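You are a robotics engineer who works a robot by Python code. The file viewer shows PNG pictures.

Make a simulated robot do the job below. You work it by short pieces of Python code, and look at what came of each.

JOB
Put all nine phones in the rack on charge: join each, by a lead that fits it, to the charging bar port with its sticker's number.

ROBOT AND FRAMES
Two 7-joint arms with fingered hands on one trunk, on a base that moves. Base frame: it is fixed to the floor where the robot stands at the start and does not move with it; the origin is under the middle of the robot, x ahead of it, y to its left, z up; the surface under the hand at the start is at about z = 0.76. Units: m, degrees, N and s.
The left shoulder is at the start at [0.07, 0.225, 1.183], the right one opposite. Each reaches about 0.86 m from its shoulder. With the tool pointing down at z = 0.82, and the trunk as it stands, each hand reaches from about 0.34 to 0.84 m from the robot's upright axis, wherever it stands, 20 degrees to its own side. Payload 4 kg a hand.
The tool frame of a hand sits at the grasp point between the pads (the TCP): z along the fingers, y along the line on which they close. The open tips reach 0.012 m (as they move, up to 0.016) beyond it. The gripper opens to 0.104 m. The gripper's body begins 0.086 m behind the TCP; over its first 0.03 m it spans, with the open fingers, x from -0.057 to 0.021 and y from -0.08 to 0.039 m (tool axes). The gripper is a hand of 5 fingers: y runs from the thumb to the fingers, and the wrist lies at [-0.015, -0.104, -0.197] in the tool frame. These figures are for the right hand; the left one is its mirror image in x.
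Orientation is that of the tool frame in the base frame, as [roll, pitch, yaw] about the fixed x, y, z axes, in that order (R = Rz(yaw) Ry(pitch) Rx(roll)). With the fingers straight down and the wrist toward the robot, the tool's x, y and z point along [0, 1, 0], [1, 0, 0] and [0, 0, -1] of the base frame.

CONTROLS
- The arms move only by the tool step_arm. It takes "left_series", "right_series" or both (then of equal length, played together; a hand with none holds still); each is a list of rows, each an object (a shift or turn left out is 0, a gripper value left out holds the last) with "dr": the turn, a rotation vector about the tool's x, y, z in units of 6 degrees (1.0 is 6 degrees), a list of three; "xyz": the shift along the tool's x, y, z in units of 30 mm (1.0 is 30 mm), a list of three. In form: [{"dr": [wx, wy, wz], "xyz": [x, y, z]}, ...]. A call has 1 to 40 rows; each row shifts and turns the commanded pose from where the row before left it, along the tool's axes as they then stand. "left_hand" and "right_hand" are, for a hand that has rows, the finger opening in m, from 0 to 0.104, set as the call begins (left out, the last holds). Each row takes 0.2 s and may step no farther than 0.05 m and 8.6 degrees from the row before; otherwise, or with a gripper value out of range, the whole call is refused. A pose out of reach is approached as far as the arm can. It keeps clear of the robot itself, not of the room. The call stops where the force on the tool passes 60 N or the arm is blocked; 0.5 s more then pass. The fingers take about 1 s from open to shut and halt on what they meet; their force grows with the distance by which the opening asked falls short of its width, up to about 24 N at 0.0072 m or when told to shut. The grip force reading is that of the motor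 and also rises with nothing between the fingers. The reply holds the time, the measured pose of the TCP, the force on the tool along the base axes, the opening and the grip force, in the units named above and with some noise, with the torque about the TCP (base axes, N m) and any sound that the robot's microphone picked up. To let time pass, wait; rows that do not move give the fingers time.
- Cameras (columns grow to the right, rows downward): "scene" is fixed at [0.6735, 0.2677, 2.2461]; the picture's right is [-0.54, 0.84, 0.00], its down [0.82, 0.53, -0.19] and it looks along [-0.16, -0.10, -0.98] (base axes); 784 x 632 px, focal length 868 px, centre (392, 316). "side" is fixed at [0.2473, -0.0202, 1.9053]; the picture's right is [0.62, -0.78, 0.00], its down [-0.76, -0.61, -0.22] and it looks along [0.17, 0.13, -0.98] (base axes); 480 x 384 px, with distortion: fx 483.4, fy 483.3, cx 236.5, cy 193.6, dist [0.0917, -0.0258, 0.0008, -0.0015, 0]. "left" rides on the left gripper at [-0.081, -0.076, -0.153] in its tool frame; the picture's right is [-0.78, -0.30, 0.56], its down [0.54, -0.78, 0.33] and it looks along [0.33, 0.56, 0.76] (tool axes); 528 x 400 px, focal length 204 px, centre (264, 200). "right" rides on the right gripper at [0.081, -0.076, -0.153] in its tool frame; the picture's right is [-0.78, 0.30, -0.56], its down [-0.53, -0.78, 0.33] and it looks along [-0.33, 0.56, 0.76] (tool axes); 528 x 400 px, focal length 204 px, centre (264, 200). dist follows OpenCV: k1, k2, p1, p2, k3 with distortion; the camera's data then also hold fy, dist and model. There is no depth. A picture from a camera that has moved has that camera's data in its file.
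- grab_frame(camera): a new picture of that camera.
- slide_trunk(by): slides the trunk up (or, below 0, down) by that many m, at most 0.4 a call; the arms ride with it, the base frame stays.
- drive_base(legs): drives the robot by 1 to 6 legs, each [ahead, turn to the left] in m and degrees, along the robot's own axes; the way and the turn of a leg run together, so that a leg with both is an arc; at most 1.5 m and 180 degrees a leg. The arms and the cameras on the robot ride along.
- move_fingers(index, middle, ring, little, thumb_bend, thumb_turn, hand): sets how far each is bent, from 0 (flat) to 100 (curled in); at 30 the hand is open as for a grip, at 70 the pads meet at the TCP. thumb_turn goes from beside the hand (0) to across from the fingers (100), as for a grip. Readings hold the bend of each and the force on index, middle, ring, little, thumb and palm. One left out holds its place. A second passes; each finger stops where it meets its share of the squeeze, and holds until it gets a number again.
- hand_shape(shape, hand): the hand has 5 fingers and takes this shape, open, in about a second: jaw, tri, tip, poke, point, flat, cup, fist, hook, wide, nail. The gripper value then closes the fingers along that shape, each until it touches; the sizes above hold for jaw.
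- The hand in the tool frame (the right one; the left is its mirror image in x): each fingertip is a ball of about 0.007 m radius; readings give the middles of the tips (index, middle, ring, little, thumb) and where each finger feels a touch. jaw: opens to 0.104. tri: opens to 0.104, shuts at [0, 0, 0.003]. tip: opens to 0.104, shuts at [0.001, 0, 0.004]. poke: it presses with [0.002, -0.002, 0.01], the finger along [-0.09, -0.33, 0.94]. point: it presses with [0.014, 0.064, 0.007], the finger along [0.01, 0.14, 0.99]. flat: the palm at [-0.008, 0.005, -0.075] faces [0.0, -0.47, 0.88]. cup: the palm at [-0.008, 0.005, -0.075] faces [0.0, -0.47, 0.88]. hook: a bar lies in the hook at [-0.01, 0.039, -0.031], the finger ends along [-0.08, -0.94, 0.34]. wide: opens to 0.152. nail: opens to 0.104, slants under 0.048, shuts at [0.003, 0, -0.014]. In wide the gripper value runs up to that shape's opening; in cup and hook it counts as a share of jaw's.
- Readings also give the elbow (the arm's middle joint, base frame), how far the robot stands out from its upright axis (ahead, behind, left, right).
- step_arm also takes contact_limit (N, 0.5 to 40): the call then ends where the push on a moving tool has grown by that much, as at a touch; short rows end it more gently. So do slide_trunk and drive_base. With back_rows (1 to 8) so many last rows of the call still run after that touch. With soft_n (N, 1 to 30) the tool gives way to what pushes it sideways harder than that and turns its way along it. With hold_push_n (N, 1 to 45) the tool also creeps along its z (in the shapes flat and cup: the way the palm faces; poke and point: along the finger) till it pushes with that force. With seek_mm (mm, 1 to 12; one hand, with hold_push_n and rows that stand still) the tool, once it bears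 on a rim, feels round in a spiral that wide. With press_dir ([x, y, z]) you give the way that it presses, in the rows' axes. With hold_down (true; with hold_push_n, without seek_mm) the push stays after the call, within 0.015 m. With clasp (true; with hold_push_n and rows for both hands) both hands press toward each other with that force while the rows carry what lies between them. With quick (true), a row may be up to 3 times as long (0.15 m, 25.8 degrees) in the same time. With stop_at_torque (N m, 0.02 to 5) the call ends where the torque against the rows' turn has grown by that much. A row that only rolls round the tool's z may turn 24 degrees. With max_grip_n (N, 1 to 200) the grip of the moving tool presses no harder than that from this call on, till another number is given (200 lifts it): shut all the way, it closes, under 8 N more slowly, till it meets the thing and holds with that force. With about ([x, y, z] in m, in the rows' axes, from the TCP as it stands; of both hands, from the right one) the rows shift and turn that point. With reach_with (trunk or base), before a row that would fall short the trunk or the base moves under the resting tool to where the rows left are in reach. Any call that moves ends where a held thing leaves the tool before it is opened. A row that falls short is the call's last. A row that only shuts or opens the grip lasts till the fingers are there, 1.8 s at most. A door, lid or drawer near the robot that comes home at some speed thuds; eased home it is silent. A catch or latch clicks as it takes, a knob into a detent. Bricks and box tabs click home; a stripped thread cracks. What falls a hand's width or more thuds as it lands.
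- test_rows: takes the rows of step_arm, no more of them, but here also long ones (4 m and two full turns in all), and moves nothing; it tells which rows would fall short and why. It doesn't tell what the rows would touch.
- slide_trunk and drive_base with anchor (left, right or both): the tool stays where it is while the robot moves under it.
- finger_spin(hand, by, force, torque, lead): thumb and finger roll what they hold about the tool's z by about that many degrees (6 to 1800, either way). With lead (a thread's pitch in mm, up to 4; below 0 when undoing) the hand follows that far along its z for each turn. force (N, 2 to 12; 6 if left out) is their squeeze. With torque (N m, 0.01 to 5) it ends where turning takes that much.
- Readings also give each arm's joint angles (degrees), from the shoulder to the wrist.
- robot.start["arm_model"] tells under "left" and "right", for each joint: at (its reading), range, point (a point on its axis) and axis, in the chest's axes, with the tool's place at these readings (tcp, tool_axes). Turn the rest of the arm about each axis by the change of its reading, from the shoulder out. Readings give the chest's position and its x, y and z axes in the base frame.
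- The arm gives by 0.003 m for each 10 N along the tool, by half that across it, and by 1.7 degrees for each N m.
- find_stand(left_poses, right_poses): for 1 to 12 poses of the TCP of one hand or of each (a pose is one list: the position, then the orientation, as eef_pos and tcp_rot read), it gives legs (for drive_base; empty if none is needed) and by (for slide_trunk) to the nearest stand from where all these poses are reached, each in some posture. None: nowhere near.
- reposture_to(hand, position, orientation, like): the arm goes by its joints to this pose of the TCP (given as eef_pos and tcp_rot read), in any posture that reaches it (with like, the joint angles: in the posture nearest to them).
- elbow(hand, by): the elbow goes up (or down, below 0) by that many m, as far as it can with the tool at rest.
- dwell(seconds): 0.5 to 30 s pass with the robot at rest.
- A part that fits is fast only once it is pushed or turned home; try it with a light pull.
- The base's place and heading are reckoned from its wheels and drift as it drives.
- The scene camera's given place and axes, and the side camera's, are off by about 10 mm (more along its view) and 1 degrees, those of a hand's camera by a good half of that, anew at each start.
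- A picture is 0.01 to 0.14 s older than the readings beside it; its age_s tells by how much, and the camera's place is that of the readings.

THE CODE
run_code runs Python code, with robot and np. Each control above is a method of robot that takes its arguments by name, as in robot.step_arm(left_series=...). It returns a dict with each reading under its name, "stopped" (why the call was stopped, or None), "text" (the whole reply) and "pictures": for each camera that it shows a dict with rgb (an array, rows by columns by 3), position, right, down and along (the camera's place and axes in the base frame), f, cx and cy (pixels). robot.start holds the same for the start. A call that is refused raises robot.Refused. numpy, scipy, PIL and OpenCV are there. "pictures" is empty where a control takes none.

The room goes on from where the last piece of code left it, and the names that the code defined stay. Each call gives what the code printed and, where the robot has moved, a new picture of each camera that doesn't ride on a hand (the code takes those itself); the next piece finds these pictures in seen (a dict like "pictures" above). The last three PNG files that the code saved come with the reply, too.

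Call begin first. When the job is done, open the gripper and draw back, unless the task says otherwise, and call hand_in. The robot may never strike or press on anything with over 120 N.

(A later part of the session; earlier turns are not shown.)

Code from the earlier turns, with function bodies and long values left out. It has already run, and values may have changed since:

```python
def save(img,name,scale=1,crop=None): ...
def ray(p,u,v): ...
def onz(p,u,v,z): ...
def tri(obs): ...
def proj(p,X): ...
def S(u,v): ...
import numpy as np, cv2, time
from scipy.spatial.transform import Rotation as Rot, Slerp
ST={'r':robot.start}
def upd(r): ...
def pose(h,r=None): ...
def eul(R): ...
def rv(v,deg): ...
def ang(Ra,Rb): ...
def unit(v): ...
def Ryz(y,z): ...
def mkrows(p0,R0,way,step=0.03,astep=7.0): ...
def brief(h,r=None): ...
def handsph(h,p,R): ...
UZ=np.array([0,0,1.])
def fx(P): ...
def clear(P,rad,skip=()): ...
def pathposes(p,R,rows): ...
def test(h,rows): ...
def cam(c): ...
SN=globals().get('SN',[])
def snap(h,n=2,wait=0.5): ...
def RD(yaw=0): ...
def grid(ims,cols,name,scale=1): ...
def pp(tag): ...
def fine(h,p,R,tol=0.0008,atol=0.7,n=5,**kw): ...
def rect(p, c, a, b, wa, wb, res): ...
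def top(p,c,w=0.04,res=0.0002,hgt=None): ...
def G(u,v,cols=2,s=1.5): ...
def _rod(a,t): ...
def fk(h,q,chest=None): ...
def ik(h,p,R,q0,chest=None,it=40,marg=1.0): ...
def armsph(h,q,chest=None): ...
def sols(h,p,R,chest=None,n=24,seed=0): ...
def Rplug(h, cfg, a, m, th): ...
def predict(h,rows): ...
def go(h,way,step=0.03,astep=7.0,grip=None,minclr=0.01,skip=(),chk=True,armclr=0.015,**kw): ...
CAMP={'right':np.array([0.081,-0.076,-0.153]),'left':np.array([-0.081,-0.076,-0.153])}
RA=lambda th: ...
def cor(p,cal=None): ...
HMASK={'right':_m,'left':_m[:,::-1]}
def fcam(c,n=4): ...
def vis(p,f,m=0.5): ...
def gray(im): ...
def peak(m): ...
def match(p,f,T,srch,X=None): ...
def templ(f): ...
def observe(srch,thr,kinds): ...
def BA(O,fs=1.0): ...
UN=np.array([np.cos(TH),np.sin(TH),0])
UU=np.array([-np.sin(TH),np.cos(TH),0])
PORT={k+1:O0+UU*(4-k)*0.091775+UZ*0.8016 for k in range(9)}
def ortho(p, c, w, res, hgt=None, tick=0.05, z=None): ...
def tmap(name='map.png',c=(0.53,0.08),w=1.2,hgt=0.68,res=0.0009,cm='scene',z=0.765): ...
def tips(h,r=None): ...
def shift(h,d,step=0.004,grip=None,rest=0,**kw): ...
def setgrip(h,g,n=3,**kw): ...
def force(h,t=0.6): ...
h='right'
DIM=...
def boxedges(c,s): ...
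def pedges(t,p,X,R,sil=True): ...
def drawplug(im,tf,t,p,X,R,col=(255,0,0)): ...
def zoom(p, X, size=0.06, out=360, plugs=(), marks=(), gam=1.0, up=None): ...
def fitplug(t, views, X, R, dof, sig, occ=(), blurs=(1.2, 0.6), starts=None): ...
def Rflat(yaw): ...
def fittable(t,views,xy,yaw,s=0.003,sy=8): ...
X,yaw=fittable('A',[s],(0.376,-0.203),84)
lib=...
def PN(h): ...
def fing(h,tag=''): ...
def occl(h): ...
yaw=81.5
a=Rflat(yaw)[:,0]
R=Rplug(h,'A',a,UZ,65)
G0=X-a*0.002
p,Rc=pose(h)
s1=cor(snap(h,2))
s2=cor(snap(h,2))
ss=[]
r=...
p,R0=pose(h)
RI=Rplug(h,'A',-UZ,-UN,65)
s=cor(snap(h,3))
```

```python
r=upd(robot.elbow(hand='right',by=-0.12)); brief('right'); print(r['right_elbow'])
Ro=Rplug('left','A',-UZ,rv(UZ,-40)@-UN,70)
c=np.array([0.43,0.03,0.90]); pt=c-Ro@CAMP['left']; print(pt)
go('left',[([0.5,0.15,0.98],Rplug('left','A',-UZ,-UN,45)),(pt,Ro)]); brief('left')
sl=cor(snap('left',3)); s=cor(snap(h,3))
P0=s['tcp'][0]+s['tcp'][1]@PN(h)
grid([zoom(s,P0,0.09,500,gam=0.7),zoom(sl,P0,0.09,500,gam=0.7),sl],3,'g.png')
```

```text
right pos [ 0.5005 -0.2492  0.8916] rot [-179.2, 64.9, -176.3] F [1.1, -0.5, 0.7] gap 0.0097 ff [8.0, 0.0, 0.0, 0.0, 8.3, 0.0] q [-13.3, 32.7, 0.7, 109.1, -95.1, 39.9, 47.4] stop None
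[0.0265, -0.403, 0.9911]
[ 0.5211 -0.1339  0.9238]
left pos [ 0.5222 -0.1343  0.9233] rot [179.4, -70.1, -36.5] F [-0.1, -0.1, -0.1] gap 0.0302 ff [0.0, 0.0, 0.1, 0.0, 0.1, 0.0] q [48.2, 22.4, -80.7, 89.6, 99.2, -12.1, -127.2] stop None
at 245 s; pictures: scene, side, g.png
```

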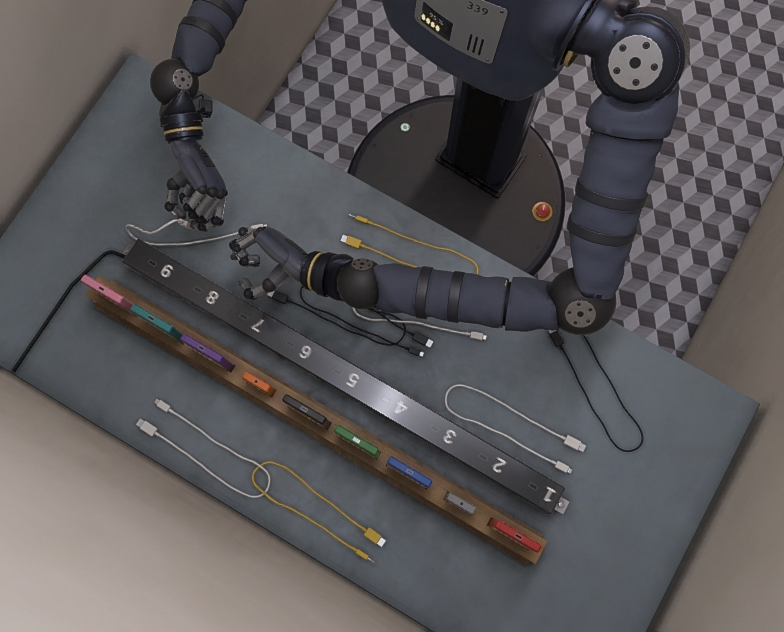

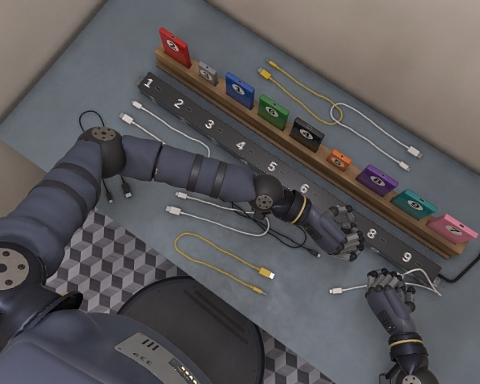

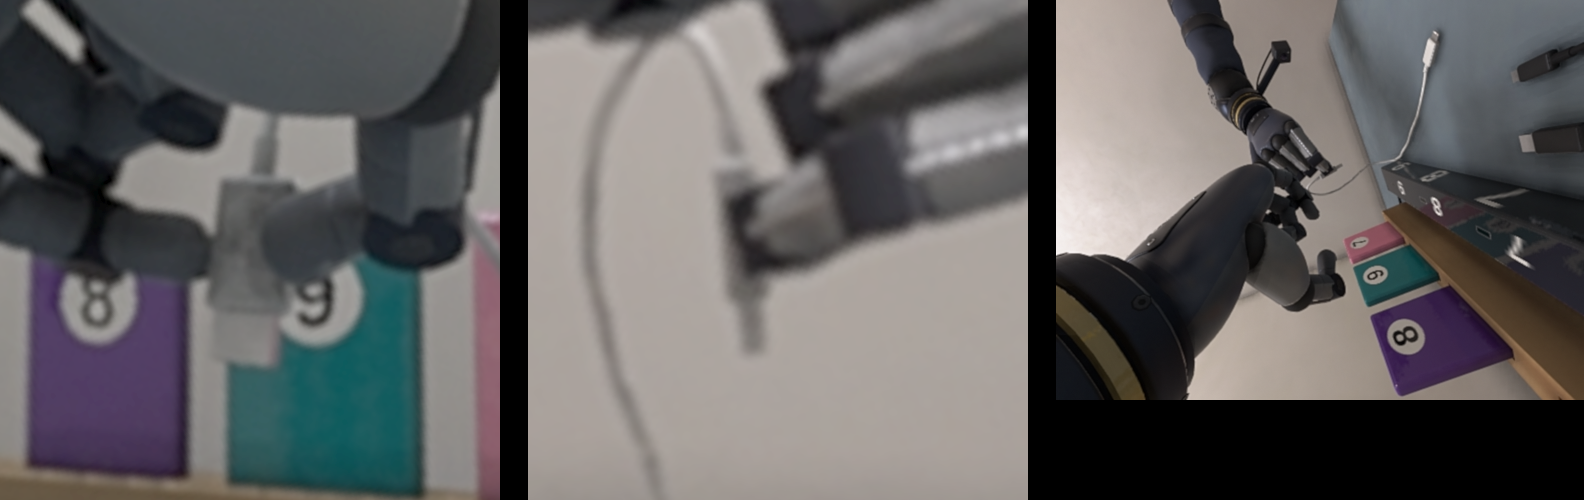

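```python
lib=r'''
HELD=globals().get('HELD',{})
def fitheld(h,t,views,X,R,sp=0.002,sa=6,starts=400):
    X1,R1,x=fitplug(t,views,X,R,lambda x:(X+R@x[:3],R@Rot.from_rotvec(np.radians(x[3:])).as_matrix()),[sp]*3+[sa]*3,occ=occl(h),starts=starts)
    return X1,R1
def totool(h,X,R,tcp=None): p,Q=tcp or pose(h); return Q.T@(X-p),Q.T@R
def toworld(h,Xt,Rt,tcp=None): p,Q=tcp or pose(h); return p+Q@Xt,Q@Rt
def tipof(t,X,R): return X+R[:,0]*(DIM[t][0][0]/2+DIM[t][1][0])
def Rdown(m): m=unit(m); return np.stack([-UZ,np.cross(m,-UZ),m],1)
def desc(R):
    a=R[:,0]; w=R[:,1]*np.sign(R[:,1]@UU); return 'tilt n %.1f u %.1f yaw %.1f'%(np.degrees(np.arcsin(a@UN)),np.degrees(np.arcsin(a@UU)),np.degrees(np.arcsin(-w@UN)))
'''
open('lib10.py','w').write(lib); exec(lib)
X0=P0+UN*0.005; R0=rv(UU,7)@Rdown(-UN)
X1,R1=fitheld(h,'A',[s,sl],X0,R0); print(X1,desc(R1),totool(h,X1,R1))
ims=[zoom(v,P0,0.07,400,[('A',X1,R1)],gam=0.7) for v in (s,sl)]
upd(robot.dwell(seconds=5)); fing(h)
sl=cor(snap('left',3)); s=cor(snap(h,3))
X1,R1=fitheld(h,'A',[s,sl],X1,R1); print(X1,desc(R1),totool(h,X1,R1))
ims+=[zoom(v,P0,0.07,400,[('A',X1,R1)],gam=0.7) for v in (s,sl)]
grid(ims,4,'g.png')
```

```text
[ 0.492  -0.2513  0.8947] tilt n -5.2 u 5.2 yaw 2.0 (array([ 0.0013, -0.0017, -0.0091]), array([[ 0.9363,  0.0741,  0.3434],
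       [ 0.0951, -0.9945, -0.0446],
       [ 0.3382,  0.0744, -0.9381]]))
 t 249.5 gap 0.0097 ff [7.8, 0.0, 0.0, 0.0, 8.2, 0.1] F [0.7, 0.1, 0.0] tips [0.0038, 0.0124, -0.0137] [0.003, -0.0147, -0.0145] touch [[0.0004, 0.0069, -0.008], None, None, None, [-0.0001, -0.0092, -0.0082]] pos [0.5007, -0.2492, 0.892] stop None []
[ 0.4926 -0.2509  0.8955] tilt n -4.9 u 0.7 yaw 4.5 (array([ 0.0003, -0.0013, -0.0089]), array([[ 0.9383, -0.0111,  0.3457],
       [ 0.0177, -0.9966, -0.08  ],
       [ 0.3454,  0.0812, -0.9349]]))
at 251 s; pictures: scene, side, g.png
```

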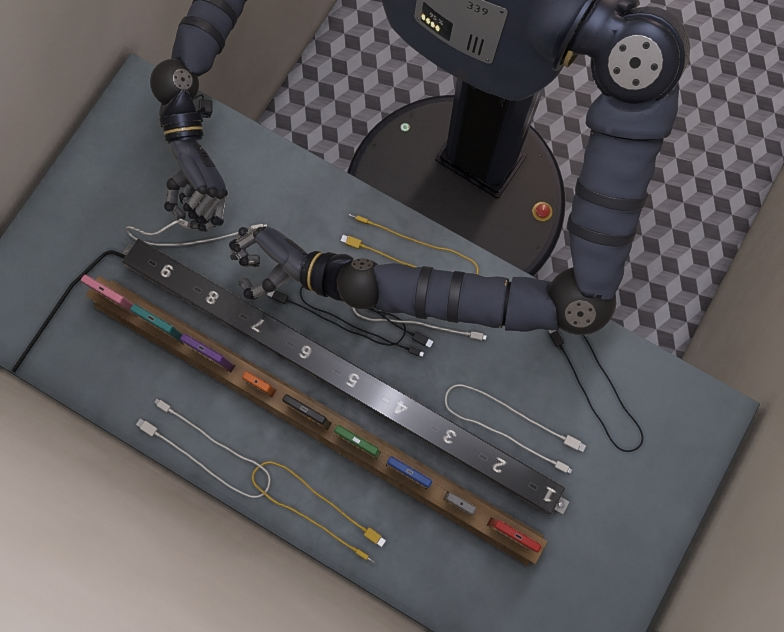

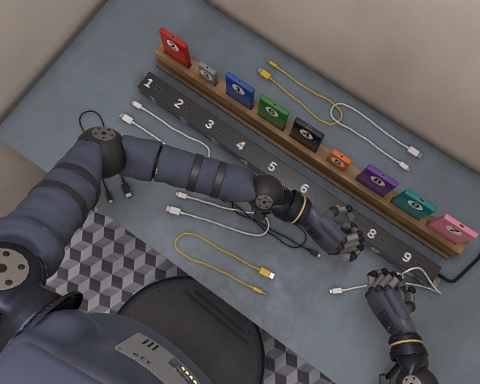

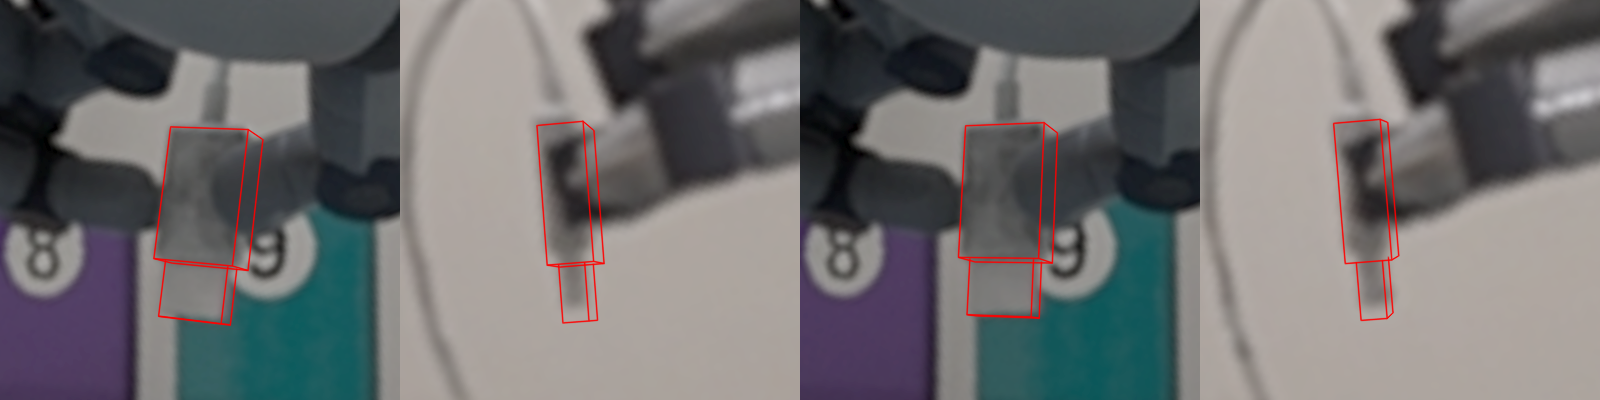

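```python
Xt,Rt=totool(h,X1,R1); tipT=tipof('A',Xt,Rt); print(tipT)
RI=Rplug(h,'A',-UZ,-UN,68)
tgt=PORT[9]+UZ*0.008
go(h,[(tgt+UZ*0.03-RI@tipT,RI),(tgt-RI@tipT,RI)],step=0.012,astep=4,minclr=0.0); print(fine(h,tgt-RI@tipT,RI,0.001,n=3)); fing(h)
c=np.array([0.47,-0.01,0.875]); Ro=Rplug('left','A',-UZ,rv(UZ,-40)@-UN,70); go('left',(c-Ro@CAMP['left'],Ro))
sl=cor(snap('left',3)); s=cor(snap(h,3))
X1,R1=fitheld(h,'A',[s,sl],*toworld(h,Xt,Rt),0.001,4); print(desc(R1),fx(tipof('A',X1,R1))-fx(PORT[9]))
grid([zoom(v,tgt+UZ*0.01,0.07,500,[('A',X1,R1)],[PORT[9]],gam=0.7) for v in (s,sl)]+[sl],3,'g.png')
```

```text
[ 0.0209 -0.0009 -0.0013]
0.0007440509396094871
 t 254.1 gap 0.0088 ff [7.0, 0.1, 0.1, 0.1, 7.0, 0.1] F [-0.7, -0.2, 0.6] tips [0.0036, 0.0112, -0.0129] [0.0033, -0.016, -0.0137] touch [[0.0003, 0.0058, -0.0078], None, None, None, [-0.0007, -0.0093, -0.0067]] pos [0.5775, -0.2911, 0.828] stop None []
tilt n -0.9 u -1.8 yaw 3.4 [[ 0.0015 -0.0017  0.0081]]
at 256 s; pictures: scene, side, g.png
```

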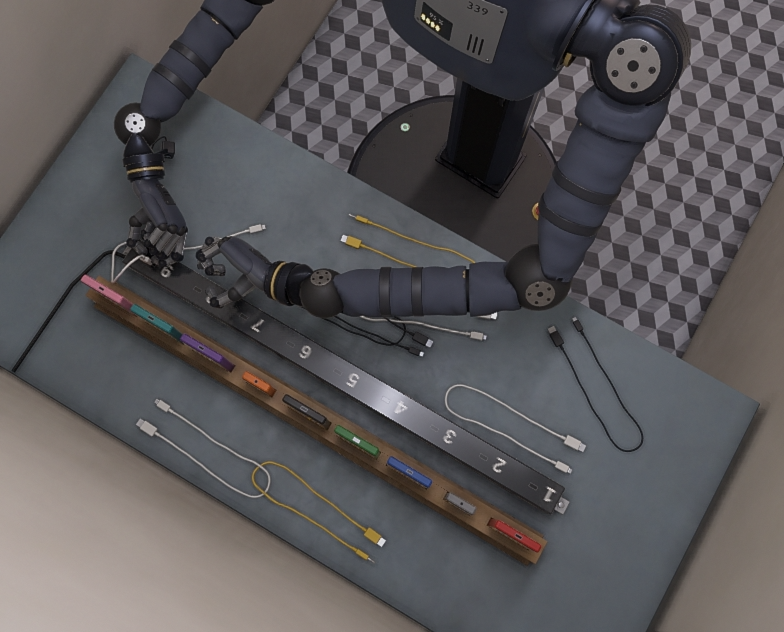

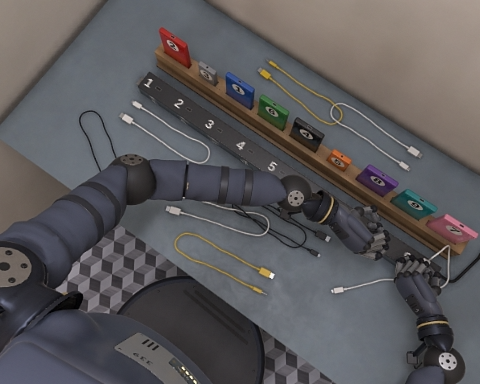

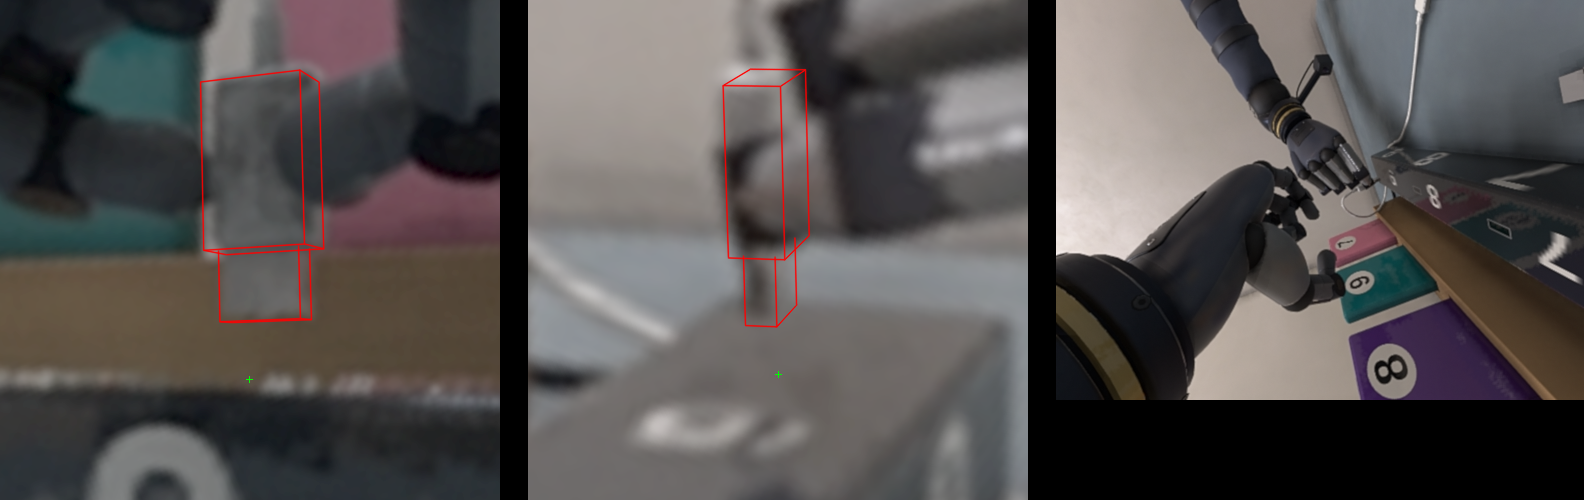

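```python
Xt,Rt=totool(h,X1,R1); tipT=tipof('A',Xt,Rt)
def tiperr(h,tipT,port): p,R=pose(h); return ((fx(p+R@tipT)-fx(port))[0]*1000).round(1)
fine(h,PORT[9]+UZ*0.004-RI@tipT,RI,0.0009,n=3); print(tiperr(h,tipT,PORT[9]))
r=shift(h,[0,0,-0.015],0.001,contact_limit=2.5); fing(h,'down'); print(tiperr(h,tipT,PORT[9]))
sl=cor(snap('left',3)); s=cor(snap(h,3)); fing(h)
grid([zoom(v,tgt+UZ*0.01,0.07,500,[],[PORT[9]],gam=0.7) for v in (s,sl)],3,'g.png')
```

```text
[-0.  -0.4  3.7]
down t 259.5 gap 0.009 ff [9.2, 0.0, 0.0, 0.0, 9.4, 0.0] F [-0.8, -0.7, 0.2] tips [0.0027, 0.0109, -0.0135] [0.0033, -0.016, -0.0137] touch [[-0.0002, 0.0063, -0.0081], None, None, None, [-0.0011, -0.0096, -0.0069]] pos [0.5771, -0.2874, 0.8176] stop stopped in row 8 (right hand): the force on the tool changed by as much as was asked; the commanded pose now lies on the row's line, as far along as the tool got []
[ 1.4  1.9 -2.4]
 t 260.5 gap 0.009 ff [7.2, 0.0, 0.0, 0.0, 7.4, 0.0] F [-1.0, 0.4, -1.0] tips [0.0027, 0.0109, -0.0135] [0.0033, -0.016, -0.0137] touch [[0.0005, 0.006, -0.0077], None, None, None, [-0.0015, -0.0105, -0.0069]] pos [0.5773, -0.2875, 0.8177] stop None []
at 261 s; pictures: scene, side, g.png
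```

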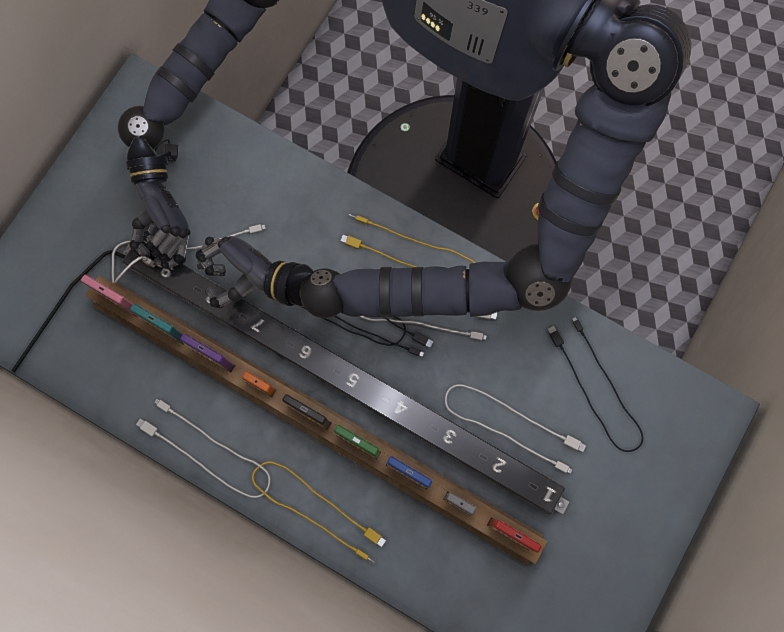

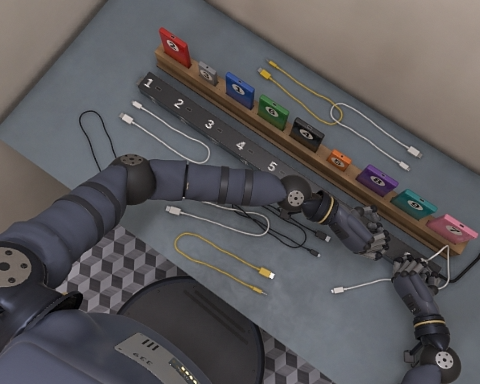

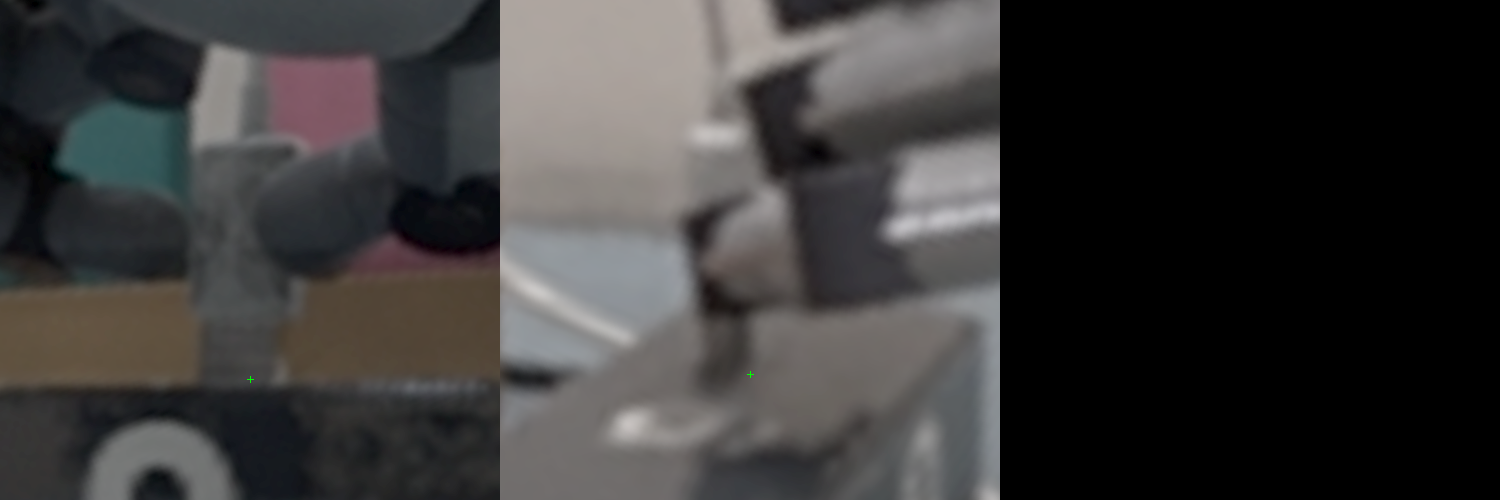

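```python
def down(h): return [float(x) for x in pose(h)[1].T@[0,0,-1]]
def extra(r): return {k:v for k,v in r.items() if not k.startswith(('left_','right_','chest','trunk','robot x','stands','text','pictures','time_s'))}
r=setgrip(h,0.0,3,hold_push_n=7,seek_mm=4,press_dir=down(h),max_grip_n=24); fing(h,'seek'); print(extra(r)); print(tiperr(h,tipT,PORT[9]))
sl=cor(snap('left',3)); s=cor(snap(h,3)); fing(h)
grid([zoom(v,tgt+UZ*0.01,0.07,500,[],[PORT[9]],gam=0.7) for v in (s,sl)],2,'g.png')
```

```text
seek t 265.8 gap 0.0 ff [0.0, 0.0, 0.1, 0.0, 0.0, 0.0] F [-0.5, 0.0, 1.0] tips [0.0031, 0.0052, -0.0133] [0.0026, -0.0076, -0.0132] touch None pos [0.5761, -0.2855, 0.812] stop stopped in row 3 (right hand): the held thing left the tool; the commanded pose is now the measured one []
{'stopped': 'stopped in row 3 (right hand): the held thing left the tool; the commanded pose is now the measured one', "right joints allow a turn about the tool's z of": [110.0, -100.0], 'the right tool went since the first touch': [-0.0007, 0.0012, -0.0066], 'stopped in row 3 (right hand)': 'the held thing left the tool; the commanded pose is now the measured one'}
[ 0.3  3.8 -8. ]
 t 266.9 gap 0.0 ff [0.0, 0.0, 0.0, 0.1, 0.0, 0.0] F [0.2, 0.6, 0.8] tips [0.0048, 0.0025, -0.0139] [0.0034, -0.0064, -0.0153] touch None pos [0.576, -0.2856, 0.812] stop None []
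at 267 s; pictures: scene, side, g.png
```

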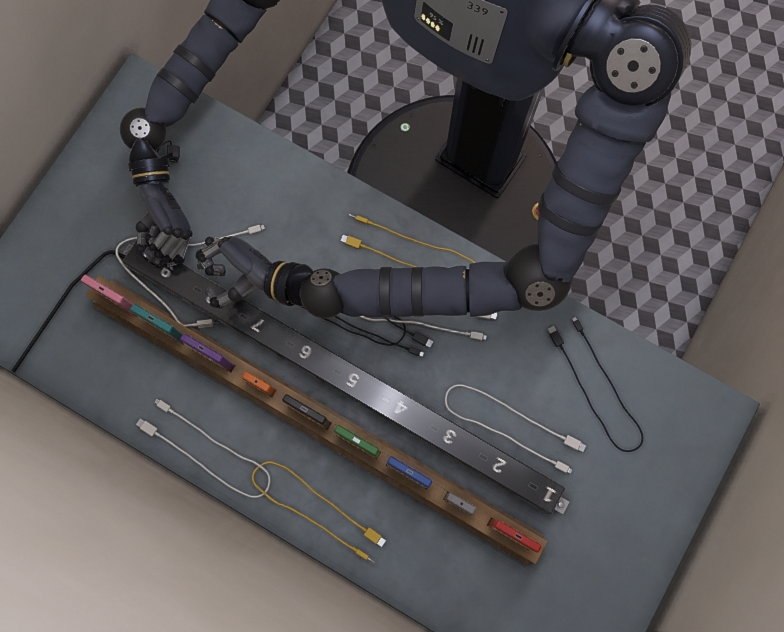

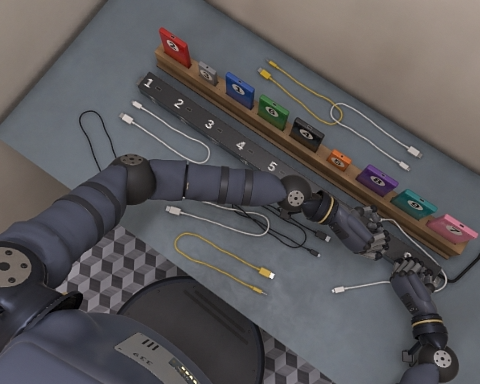

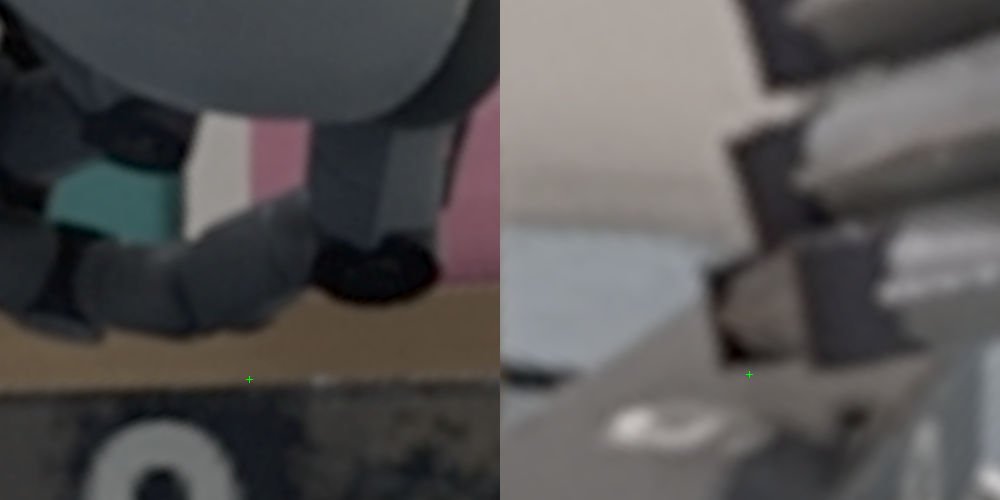

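```python
p,R=pose('left'); go('left',(p+[-0.06,0.14,0.06],R))
p,R=pose(h); go(h,[(p+[-0.01,0,0.04],R),(p+[-0.08,0.06,0.12],R)],minclr=None,grip=0.015,step=0.015)
go(h,([0.48,-0.06,1.0],RD(0))); brief(h)
setgrip(h,0.015)
# left camera beside the right fingertips, looking along -y
P0=pose(h)[0]+pose(h)[1]@PN(h)
def Rcam(hh,dirtool,dirw,uptool,upw):
    A=Ryz(uptool,dirtool); B=Ryz(upw,dirw); return B@A.T
best=None
for az in (0,):
    d=unit([0.0,-1,0.0])
    Ro=Rcam('left',[-0.45,0.05,0.89],d,[1,0,0.5],[-1,0,0.3])
    c=P0-d*0.10; pt=c-Ro@CAMP['left']
    A,ra=handsph('left',pt,Ro); B,rb=handsph(h,*pose(h))
    print(pt,(np.linalg.norm(A[:,None]-B[None],axis=2)-ra[:,None]-rb[None]).min(),clear(A,ra),sols('left',pt,Ro,n=10)[:2])
brief('left')
tmap('map.png',(0.52,-0.2),0.6,0.4,0.0006)
```

```text
Traceback (most recent call last):
  File "code31", line 4, in <module>
    go(h,([0.48,-0.06,1.0],RD(0))); brief(h)
    ~~^^^^^^^^^^^^^^^^^^^^^^^^^^^^
RuntimeError: right hand would fall short: row 7, 8, 9, 10, 11, 12, 13, 14, 15, 16 (row 7: the arm would meet the robot's body; short by 0.003 m and 2.0 degrees; another posture of the arm reaches the last pose; with reach_with the robot looks for a place from which the rows are in reach)
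at 272 s; pictures: scene, side
```

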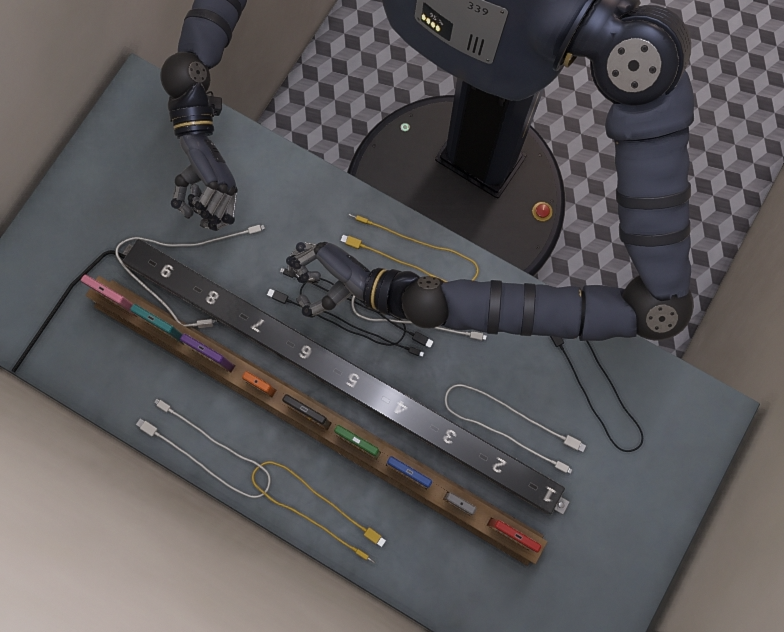

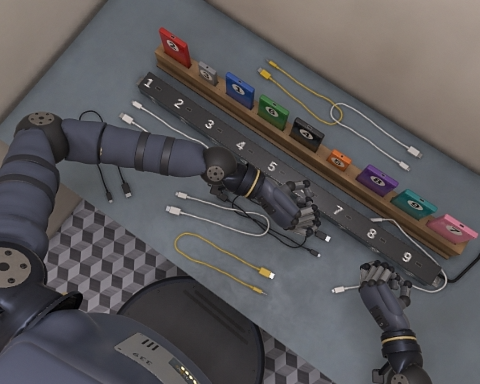

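```python
lib=r'''
def camat(h,p,R):
    s=[x for x in SN if x['h']==h][0]; c=cor(s); p0,R0=s['tcp']; M=R@R0.T
    return dict(h=h,position=p+M@(c['position']-p0),right=M@c['right'],down=M@c['down'],along=M@c['along'],f=c['f'],cx=264.,cy=200.)
def other(h): return 'left' if h=='right' else 'right'
def sphgap(A,ra,B,rb): return (np.linalg.norm(A[:,None]-B[None],axis=2)-ra[:,None]-rb[None]).min()
def obspose(h,X,dirn,dists,opose=None,n=3000,gap=0.025,cone=15,zmin=0.80,seed=0,Rref=None,wa=0.0006):
    # pose of hand h whose camera sees X from direction dirn (from X to the camera)
    o=other(h); B,rb=handsph(o,*(opose or pose(o))); 
    if opose is None: B2,rb2=armsph(o,ST['r'][o+'_joint angles']); B=np.vstack([B,B2]); rb=np.r_[rb,rb2]
    rg=np.random.default_rng(seed); R0=pose(h)[1] if Rref is None else Rref; c0=camat(h,np.zeros(3),np.eye(3)); C=[]
    for i in range(n):
        R=Rot.from_rotvec(rg.normal(size=3)*0.7).as_matrix()@R0
        d=Rot.from_rotvec(rg.uniform(-1,1,3)*np.radians(cone)).apply(unit(dirn)); dt=R.T@-d
        if dt@c0['along']<0.5: continue
        u,v=proj(c0,c0['position']+dt)
        if not(35<u<493 and 35<v<365) or HMASK[h][max(0,int(v)-25):int(v)+25,max(0,int(u)-25):int(u)+25].any(): continue
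        for D in dists:
            p=X+d*D-R@c0['position']; A,ra=handsph(h,p,R)
            if sphgap(A,ra,B,rb)>gap and clear(A,ra)[0]>0.02 and (A[:,2]-ra).min()>zmin:
                C.append((D*(dt@c0['along'])**0.7+wa*ang(R,R0),p,R,D)); break
    C.sort(key=lambda x:x[0]); q0=ST['r'][h+'_joint angles']
    for c,p,R,D in C[:25]:
        q,e=ik(h,p,R,q0,it=60,marg=6)
        if e<1e-3:
            A,ra=armsph(h,q)
            if clear(A,ra)[0]>0.04 and sphgap(A,ra,B,rb)>gap: return p,R,D
    return None
'''
open('lib11.py','w').write(lib); exec(lib)
go('left',([0.5,0.25,1.0],RD(-30)))
go(h,([0.48,-0.02,1.0],RD(0))); brief(h)
setgrip(h,0.015)
P0=pose(h)[0]+pose(h)[1]@PN(h)
res=obspose('left',P0,[0,1,0],(0.07,0.085,0.1,0.12,0.15),cone=8,n=6000); print(res)
tmap('map.png',(0.52,-0.2),0.6,0.4,0.0006)
```

```text
Traceback (most recent call last):
  File "code32", line 33, in <module>
    go(h,([0.48,-0.02,1.0],RD(0))); brief(h)
    ~~^^^^^^^^^^^^^^^^^^^^^^^^^^^^
RuntimeError: right hand would fall short: row 7, 8, 9, 10, 11, 12, 13, 14, 15, 16 (row 7: the arm would meet the robot's body; short by 0.009 m and 5.0 degrees; another posture of the arm reaches the last pose; with reach_with the robot looks for a place from which the rows are in reach)
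at 276 s; pictures: scene, side
```

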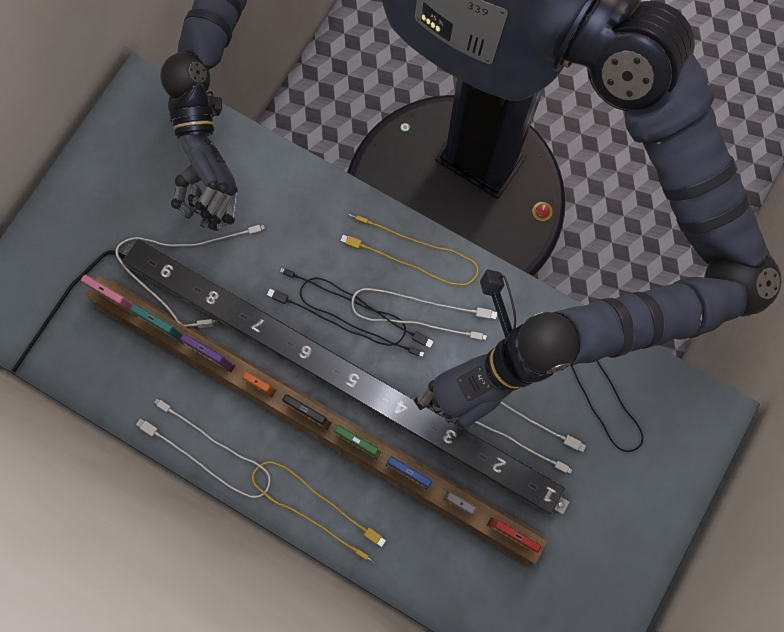

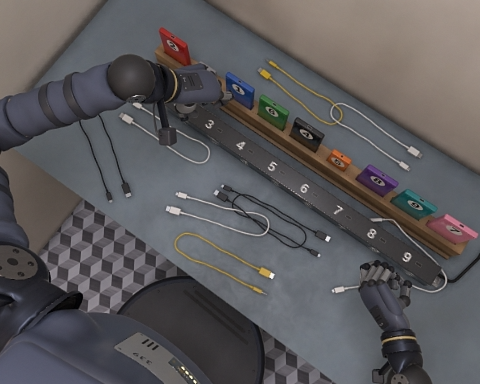

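```python
brief(h)
p,R=pose(h); go(h,([0.52,-0.15,1.02],R))
q,e=ik(h,np.array([0.50,-0.1,1.0]),RD(0),[40,25,-45,120,30,-90,50]); print(q,e)
r=upd(robot.reposture_to(hand=h,position=[0.50,-0.1,1.0],orientation=list(eul(RD(0))),like=[float(x) for x in q])); brief(h); print(r['right_elbow'])
go(h,([0.48,-0.02,1.0],RD(0))); brief(h)
P0=pose(h)[0]+pose(h)[1]@PN(h)
res=obspose('left',P0,[0,1,0],(0.07,0.085,0.1,0.12,0.15),cone=8,n=6000); print(res)
tmap('map.png',(0.52,-0.2),0.6,0.4,0.0006)
```

```text
right pos [ 0.497  -0.2254  0.9325] rot [-179.0, 67.9, -176.1] F [0.7, 0.4, -0.4] gap 0.0158 ff [0.1, 0.1, 0.0, 0.0, 0.0, 0.0] q [-14.0, 34.7, -1.1, 116.8, -101.4, 36.2, 56.0] stop None
[  41.8143   27.309   -48.0592  121.2956   22.1527 -102.5126   55.3748] 0.00011315551036502586
right pos [ 0.5004 -0.1007  1.0009] rot [180.0, 0.1, 89.9] F [1.0, 0.0, 0.1] gap 0.0158 ff [0.0, 0.0, 0.0, 0.1, 0.1, 0.1] q [40.8, 26.5, -47.0, 121.2, 21.0, -103.1, 54.2] stop None
[0.2793, -0.3596, 1.044]
right pos [ 0.4786 -0.0165  0.9978] rot [179.9, 0.3, 89.8] F [-0.2, -0.7, 0.1] gap 0.0158 ff [0.1, 0.0, 0.0, 0.0, 0.0, 0.0] q [43.0, 13.7, -54.9, 117.4, 13.2, -109.3, 59.4] stop None
(array([ 0.4906, -0.0339,  0.8519]), array([[ 0.3123,  0.8054, -0.5038],
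       [ 0.5565, -0.5849, -0.5901],
       [-0.7699, -0.096 , -0.6308]]), 0.07)
at 282 s; pictures: scene, side, map.png
```

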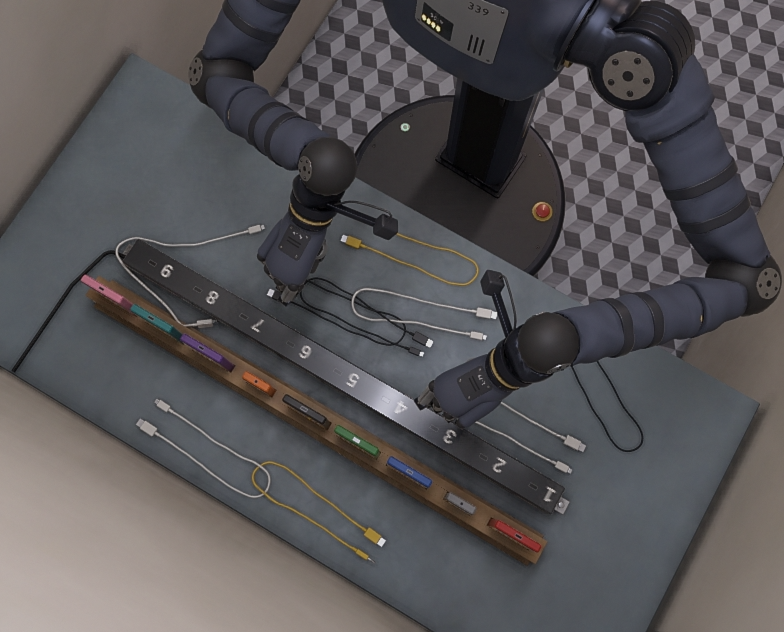

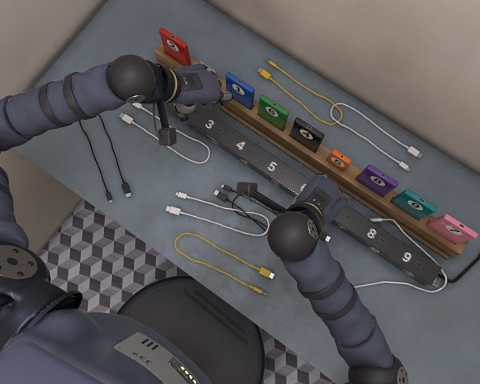

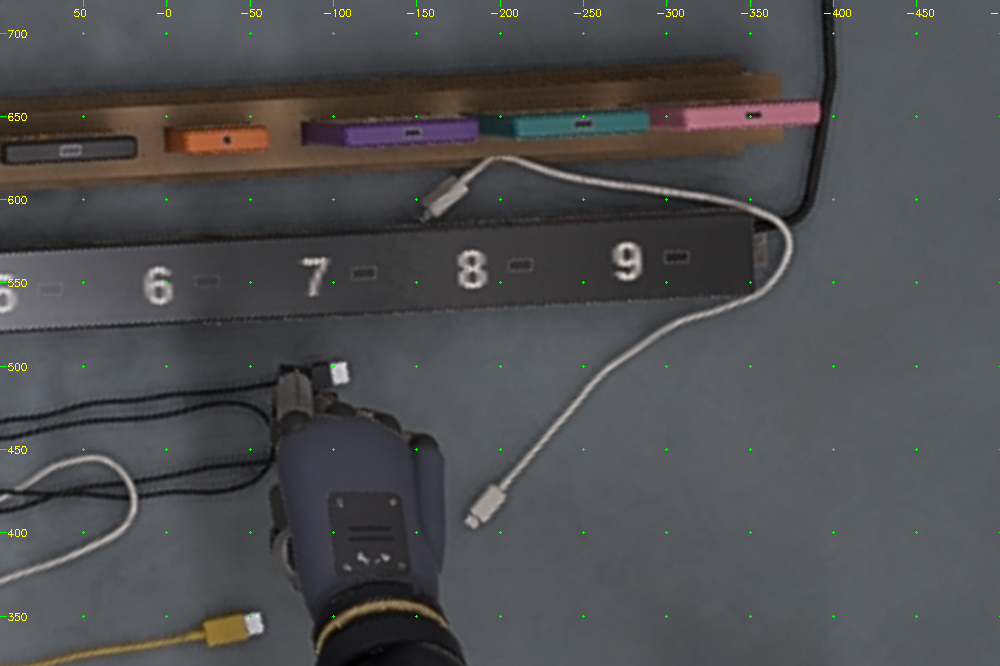

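```python
lib=r'''
def predict(h,rows):
    p,R=pose(h); q=np.array(ST['r'][h+'_joint angles'],float); cs=[];qs=[];gs=[]
    o=other(h); Po,ro=armsph(o,ST['r'][o+'_joint angles']); P2,r2=handsph(o,*pose(o)); Po=np.vstack([Po,P2]);ro=np.r_[ro,r2]
    for a,b in pathposes(p,R,rows):
        q,e=ik(h,a,b,q); P,rr=armsph(h,q); cs.append(clear(P,rr)); qs.append(q)
        A,ra=handsph(h,a,b); gs.append(sphgap(np.vstack([P,A]),np.r_[rr,ra],Po,ro))
    return min(cs,key=lambda x:x[0]),np.array(qs),min(gs)
def go(h,way,step=0.03,astep=7.0,grip=None,minclr=0.01,skip=(),chk=True,armclr=0.03,gap=0.01,**kw):
    if not isinstance(way,list): way=[way]
    p,R=pose(h)
    rows=mkrows(p,R,way,step,astep)
    if minclr is not None:
        c=min((clear(*handsph(h,a,b),skip) for a,b in pathposes(p,R,rows)),key=lambda x:x[0])
        if c[0]<minclr: raise RuntimeError('clearance %s'%(c,))
    if armclr is not None:
        c,q,g=predict(h,rows)
        if c[0]<armclr: raise RuntimeError('arm clearance %s %s'%(c,q[-1]))
        if gap is not None and g<gap: raise RuntimeError('gap to other arm %.3f'%g)
    while rows:
        part,rows=rows[:40],rows[40:]
        if chk:
            ok,tx=test(h,part)
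            if not ok: raise RuntimeError(tx)
        a={h+'_series':part}; a.update(kw)
        if grip is not None: a[h+'_hand']=float(grip)
        r=upd(robot.step_arm(**a))
        if r['stopped']: print('STOPPED',r['stopped']); break
    c=clear(*armsph(h,r[h+'_joint angles']))
    if c[0]<0.04: print('!! arm near',c)
    return r
'''
open('lib12.py','w').write(lib); exec(lib)
p,R,D=res
go('left',[(p+[0,0.2,0.06],R),(p+[0,0.05,0],R),(p,R)],step=0.02); brief('left')
ims=[]
def fview():
    sl=cor(snap('left',3)); p,R=pose(h); T=tips(h)
    im=rect(sl,p+R@[0.002,0,-0.012],R[:,1],R[:,2],0.1,0.06,0.00013); im=(255*(im/255.)**0.55).astype(np.uint8).copy()
    for t in np.array(ST['r'][h+'_fingertips'])[[0,4]]: cv2.circle(im,(int(im.shape[1]/2+t[1]/0.00013),int(im.shape[0]/2+(t[2]+0.012)/0.00013)),int(0.007/0.00013),(0,255,0),1)
    return im
ims.append(fview())
setgrip(h,0.008); ims.append(fview())
grid(ims,2,'g.png')
```

```text
left pos [ 0.4905 -0.0347  0.8523] rot [-171.4, 50.4, 60.5] F [0.1, 0.3, -0.2] gap 0.0302 ff [0.1, 0.0, 0.1, 0.0, 0.1, 0.0] q [29.2, 15.4, -38.8, 74.7, 78.8, -60.7, 1.3] stop None
at 289 s; pictures: scene, side, g.png
```

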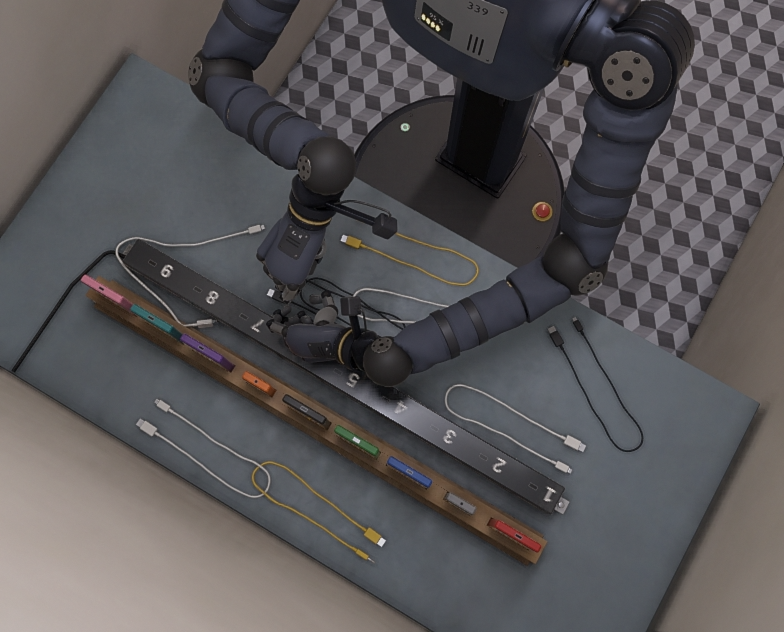

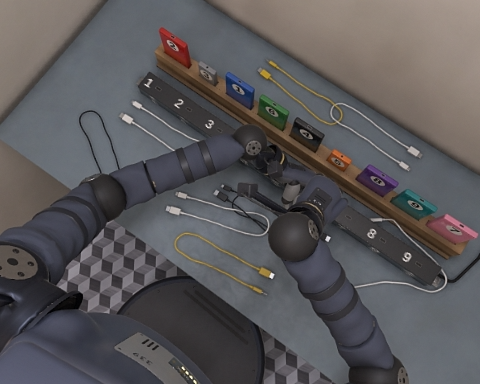

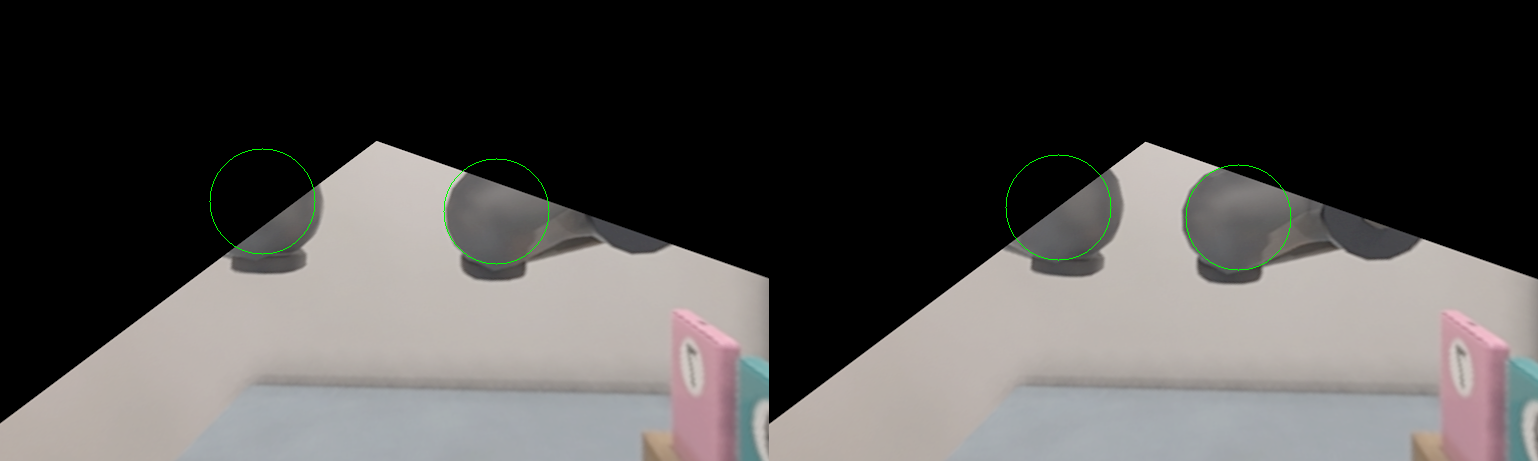

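```python
p,R=pose('left'); go('left',[(p+[0,0.08,0.0],R),(p+[0,0.25,0.08],R),([0.5,0.33,0.99],RD(-30))],step=0.025)
lib=r'''
WID={'A':0.0155,'C':0.0115,'M':0.0105,'R':0.007}
PN0={'right':np.array([0.0027,0,-0.0142]),'left':np.array([-0.0027,0,-0.0142])}
def hover(h,t,xy,yaw,cfg='A',tilt=0,z=0.80,via=(),s=0.003,sy=8,name='g.png',fit=True):
    a=Rflat(yaw)[:,0]; R=Rplug(h,cfg,a,UZ,90-tilt); G=np.array([xy[0],xy[1],z])
    go(h,list(via)+[(G-R@PN0[h],R)],minclr=0.003,skip=('table',),grip=WID[t]+0.011)
    v=cor(snap(h,3)); X,y=fittable(t,[v],xy,yaw,s,sy)
    grid([zoom(v,X,0.07,400,[(t,X,Rflat(y))],up=[1,0,0],gam=0.7),v],2,name); print('plug',X,round(y,1),'q',ST['r'][h+'_joint angles'],'elbow',ST['r'][h+'_elbow'])
    return X,y
def gripinfo(h,n=4):
    A=[]
    for i in range(n):
        r=upd(robot.step_arm(**{h+'_series':[{}]})); T=r.get(h+'_touch'); t=np.array(r[h+'_fingertips'])
        if T and T[0] and T[4]: A.append(np.r_[T[0],T[4],t[0],t[4],r[h+'_finger forces'][0]])
    if not A: print('no grip',r[h+'_finger_gap']); return None
    A=np.mean(A,0); d0=A[0:3]-A[6:9]; d4=A[3:6]-A[9:12]
    print('t',r['time_s'],'touch-ball idx',(d0*1000).round(1),'th',(d4*1000).round(1),'centres apart %.1f'%(np.linalg.norm(A[6:9]-A[9:12])*1000),'mid touch',((A[0:3]+A[3:6])*500).round(1),'N %.1f'%A[12]); return A
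'''
open('lib13.py','w').write(lib); exec(lib)
X,yaw=hover(h,'C',(0.417,-0.194),135,via=[([0.45,-0.15,0.92],RD(20))])
```

```text
plug [ 0.4204 -0.1929  0.7627] 136.3 q [20.7, 56.7, -58.8, 108.6, 45.0, -35.7, 5.0] elbow [0.1483, -0.4923, 1.0865]
at 296 s; pictures: scene, side, g.png
```

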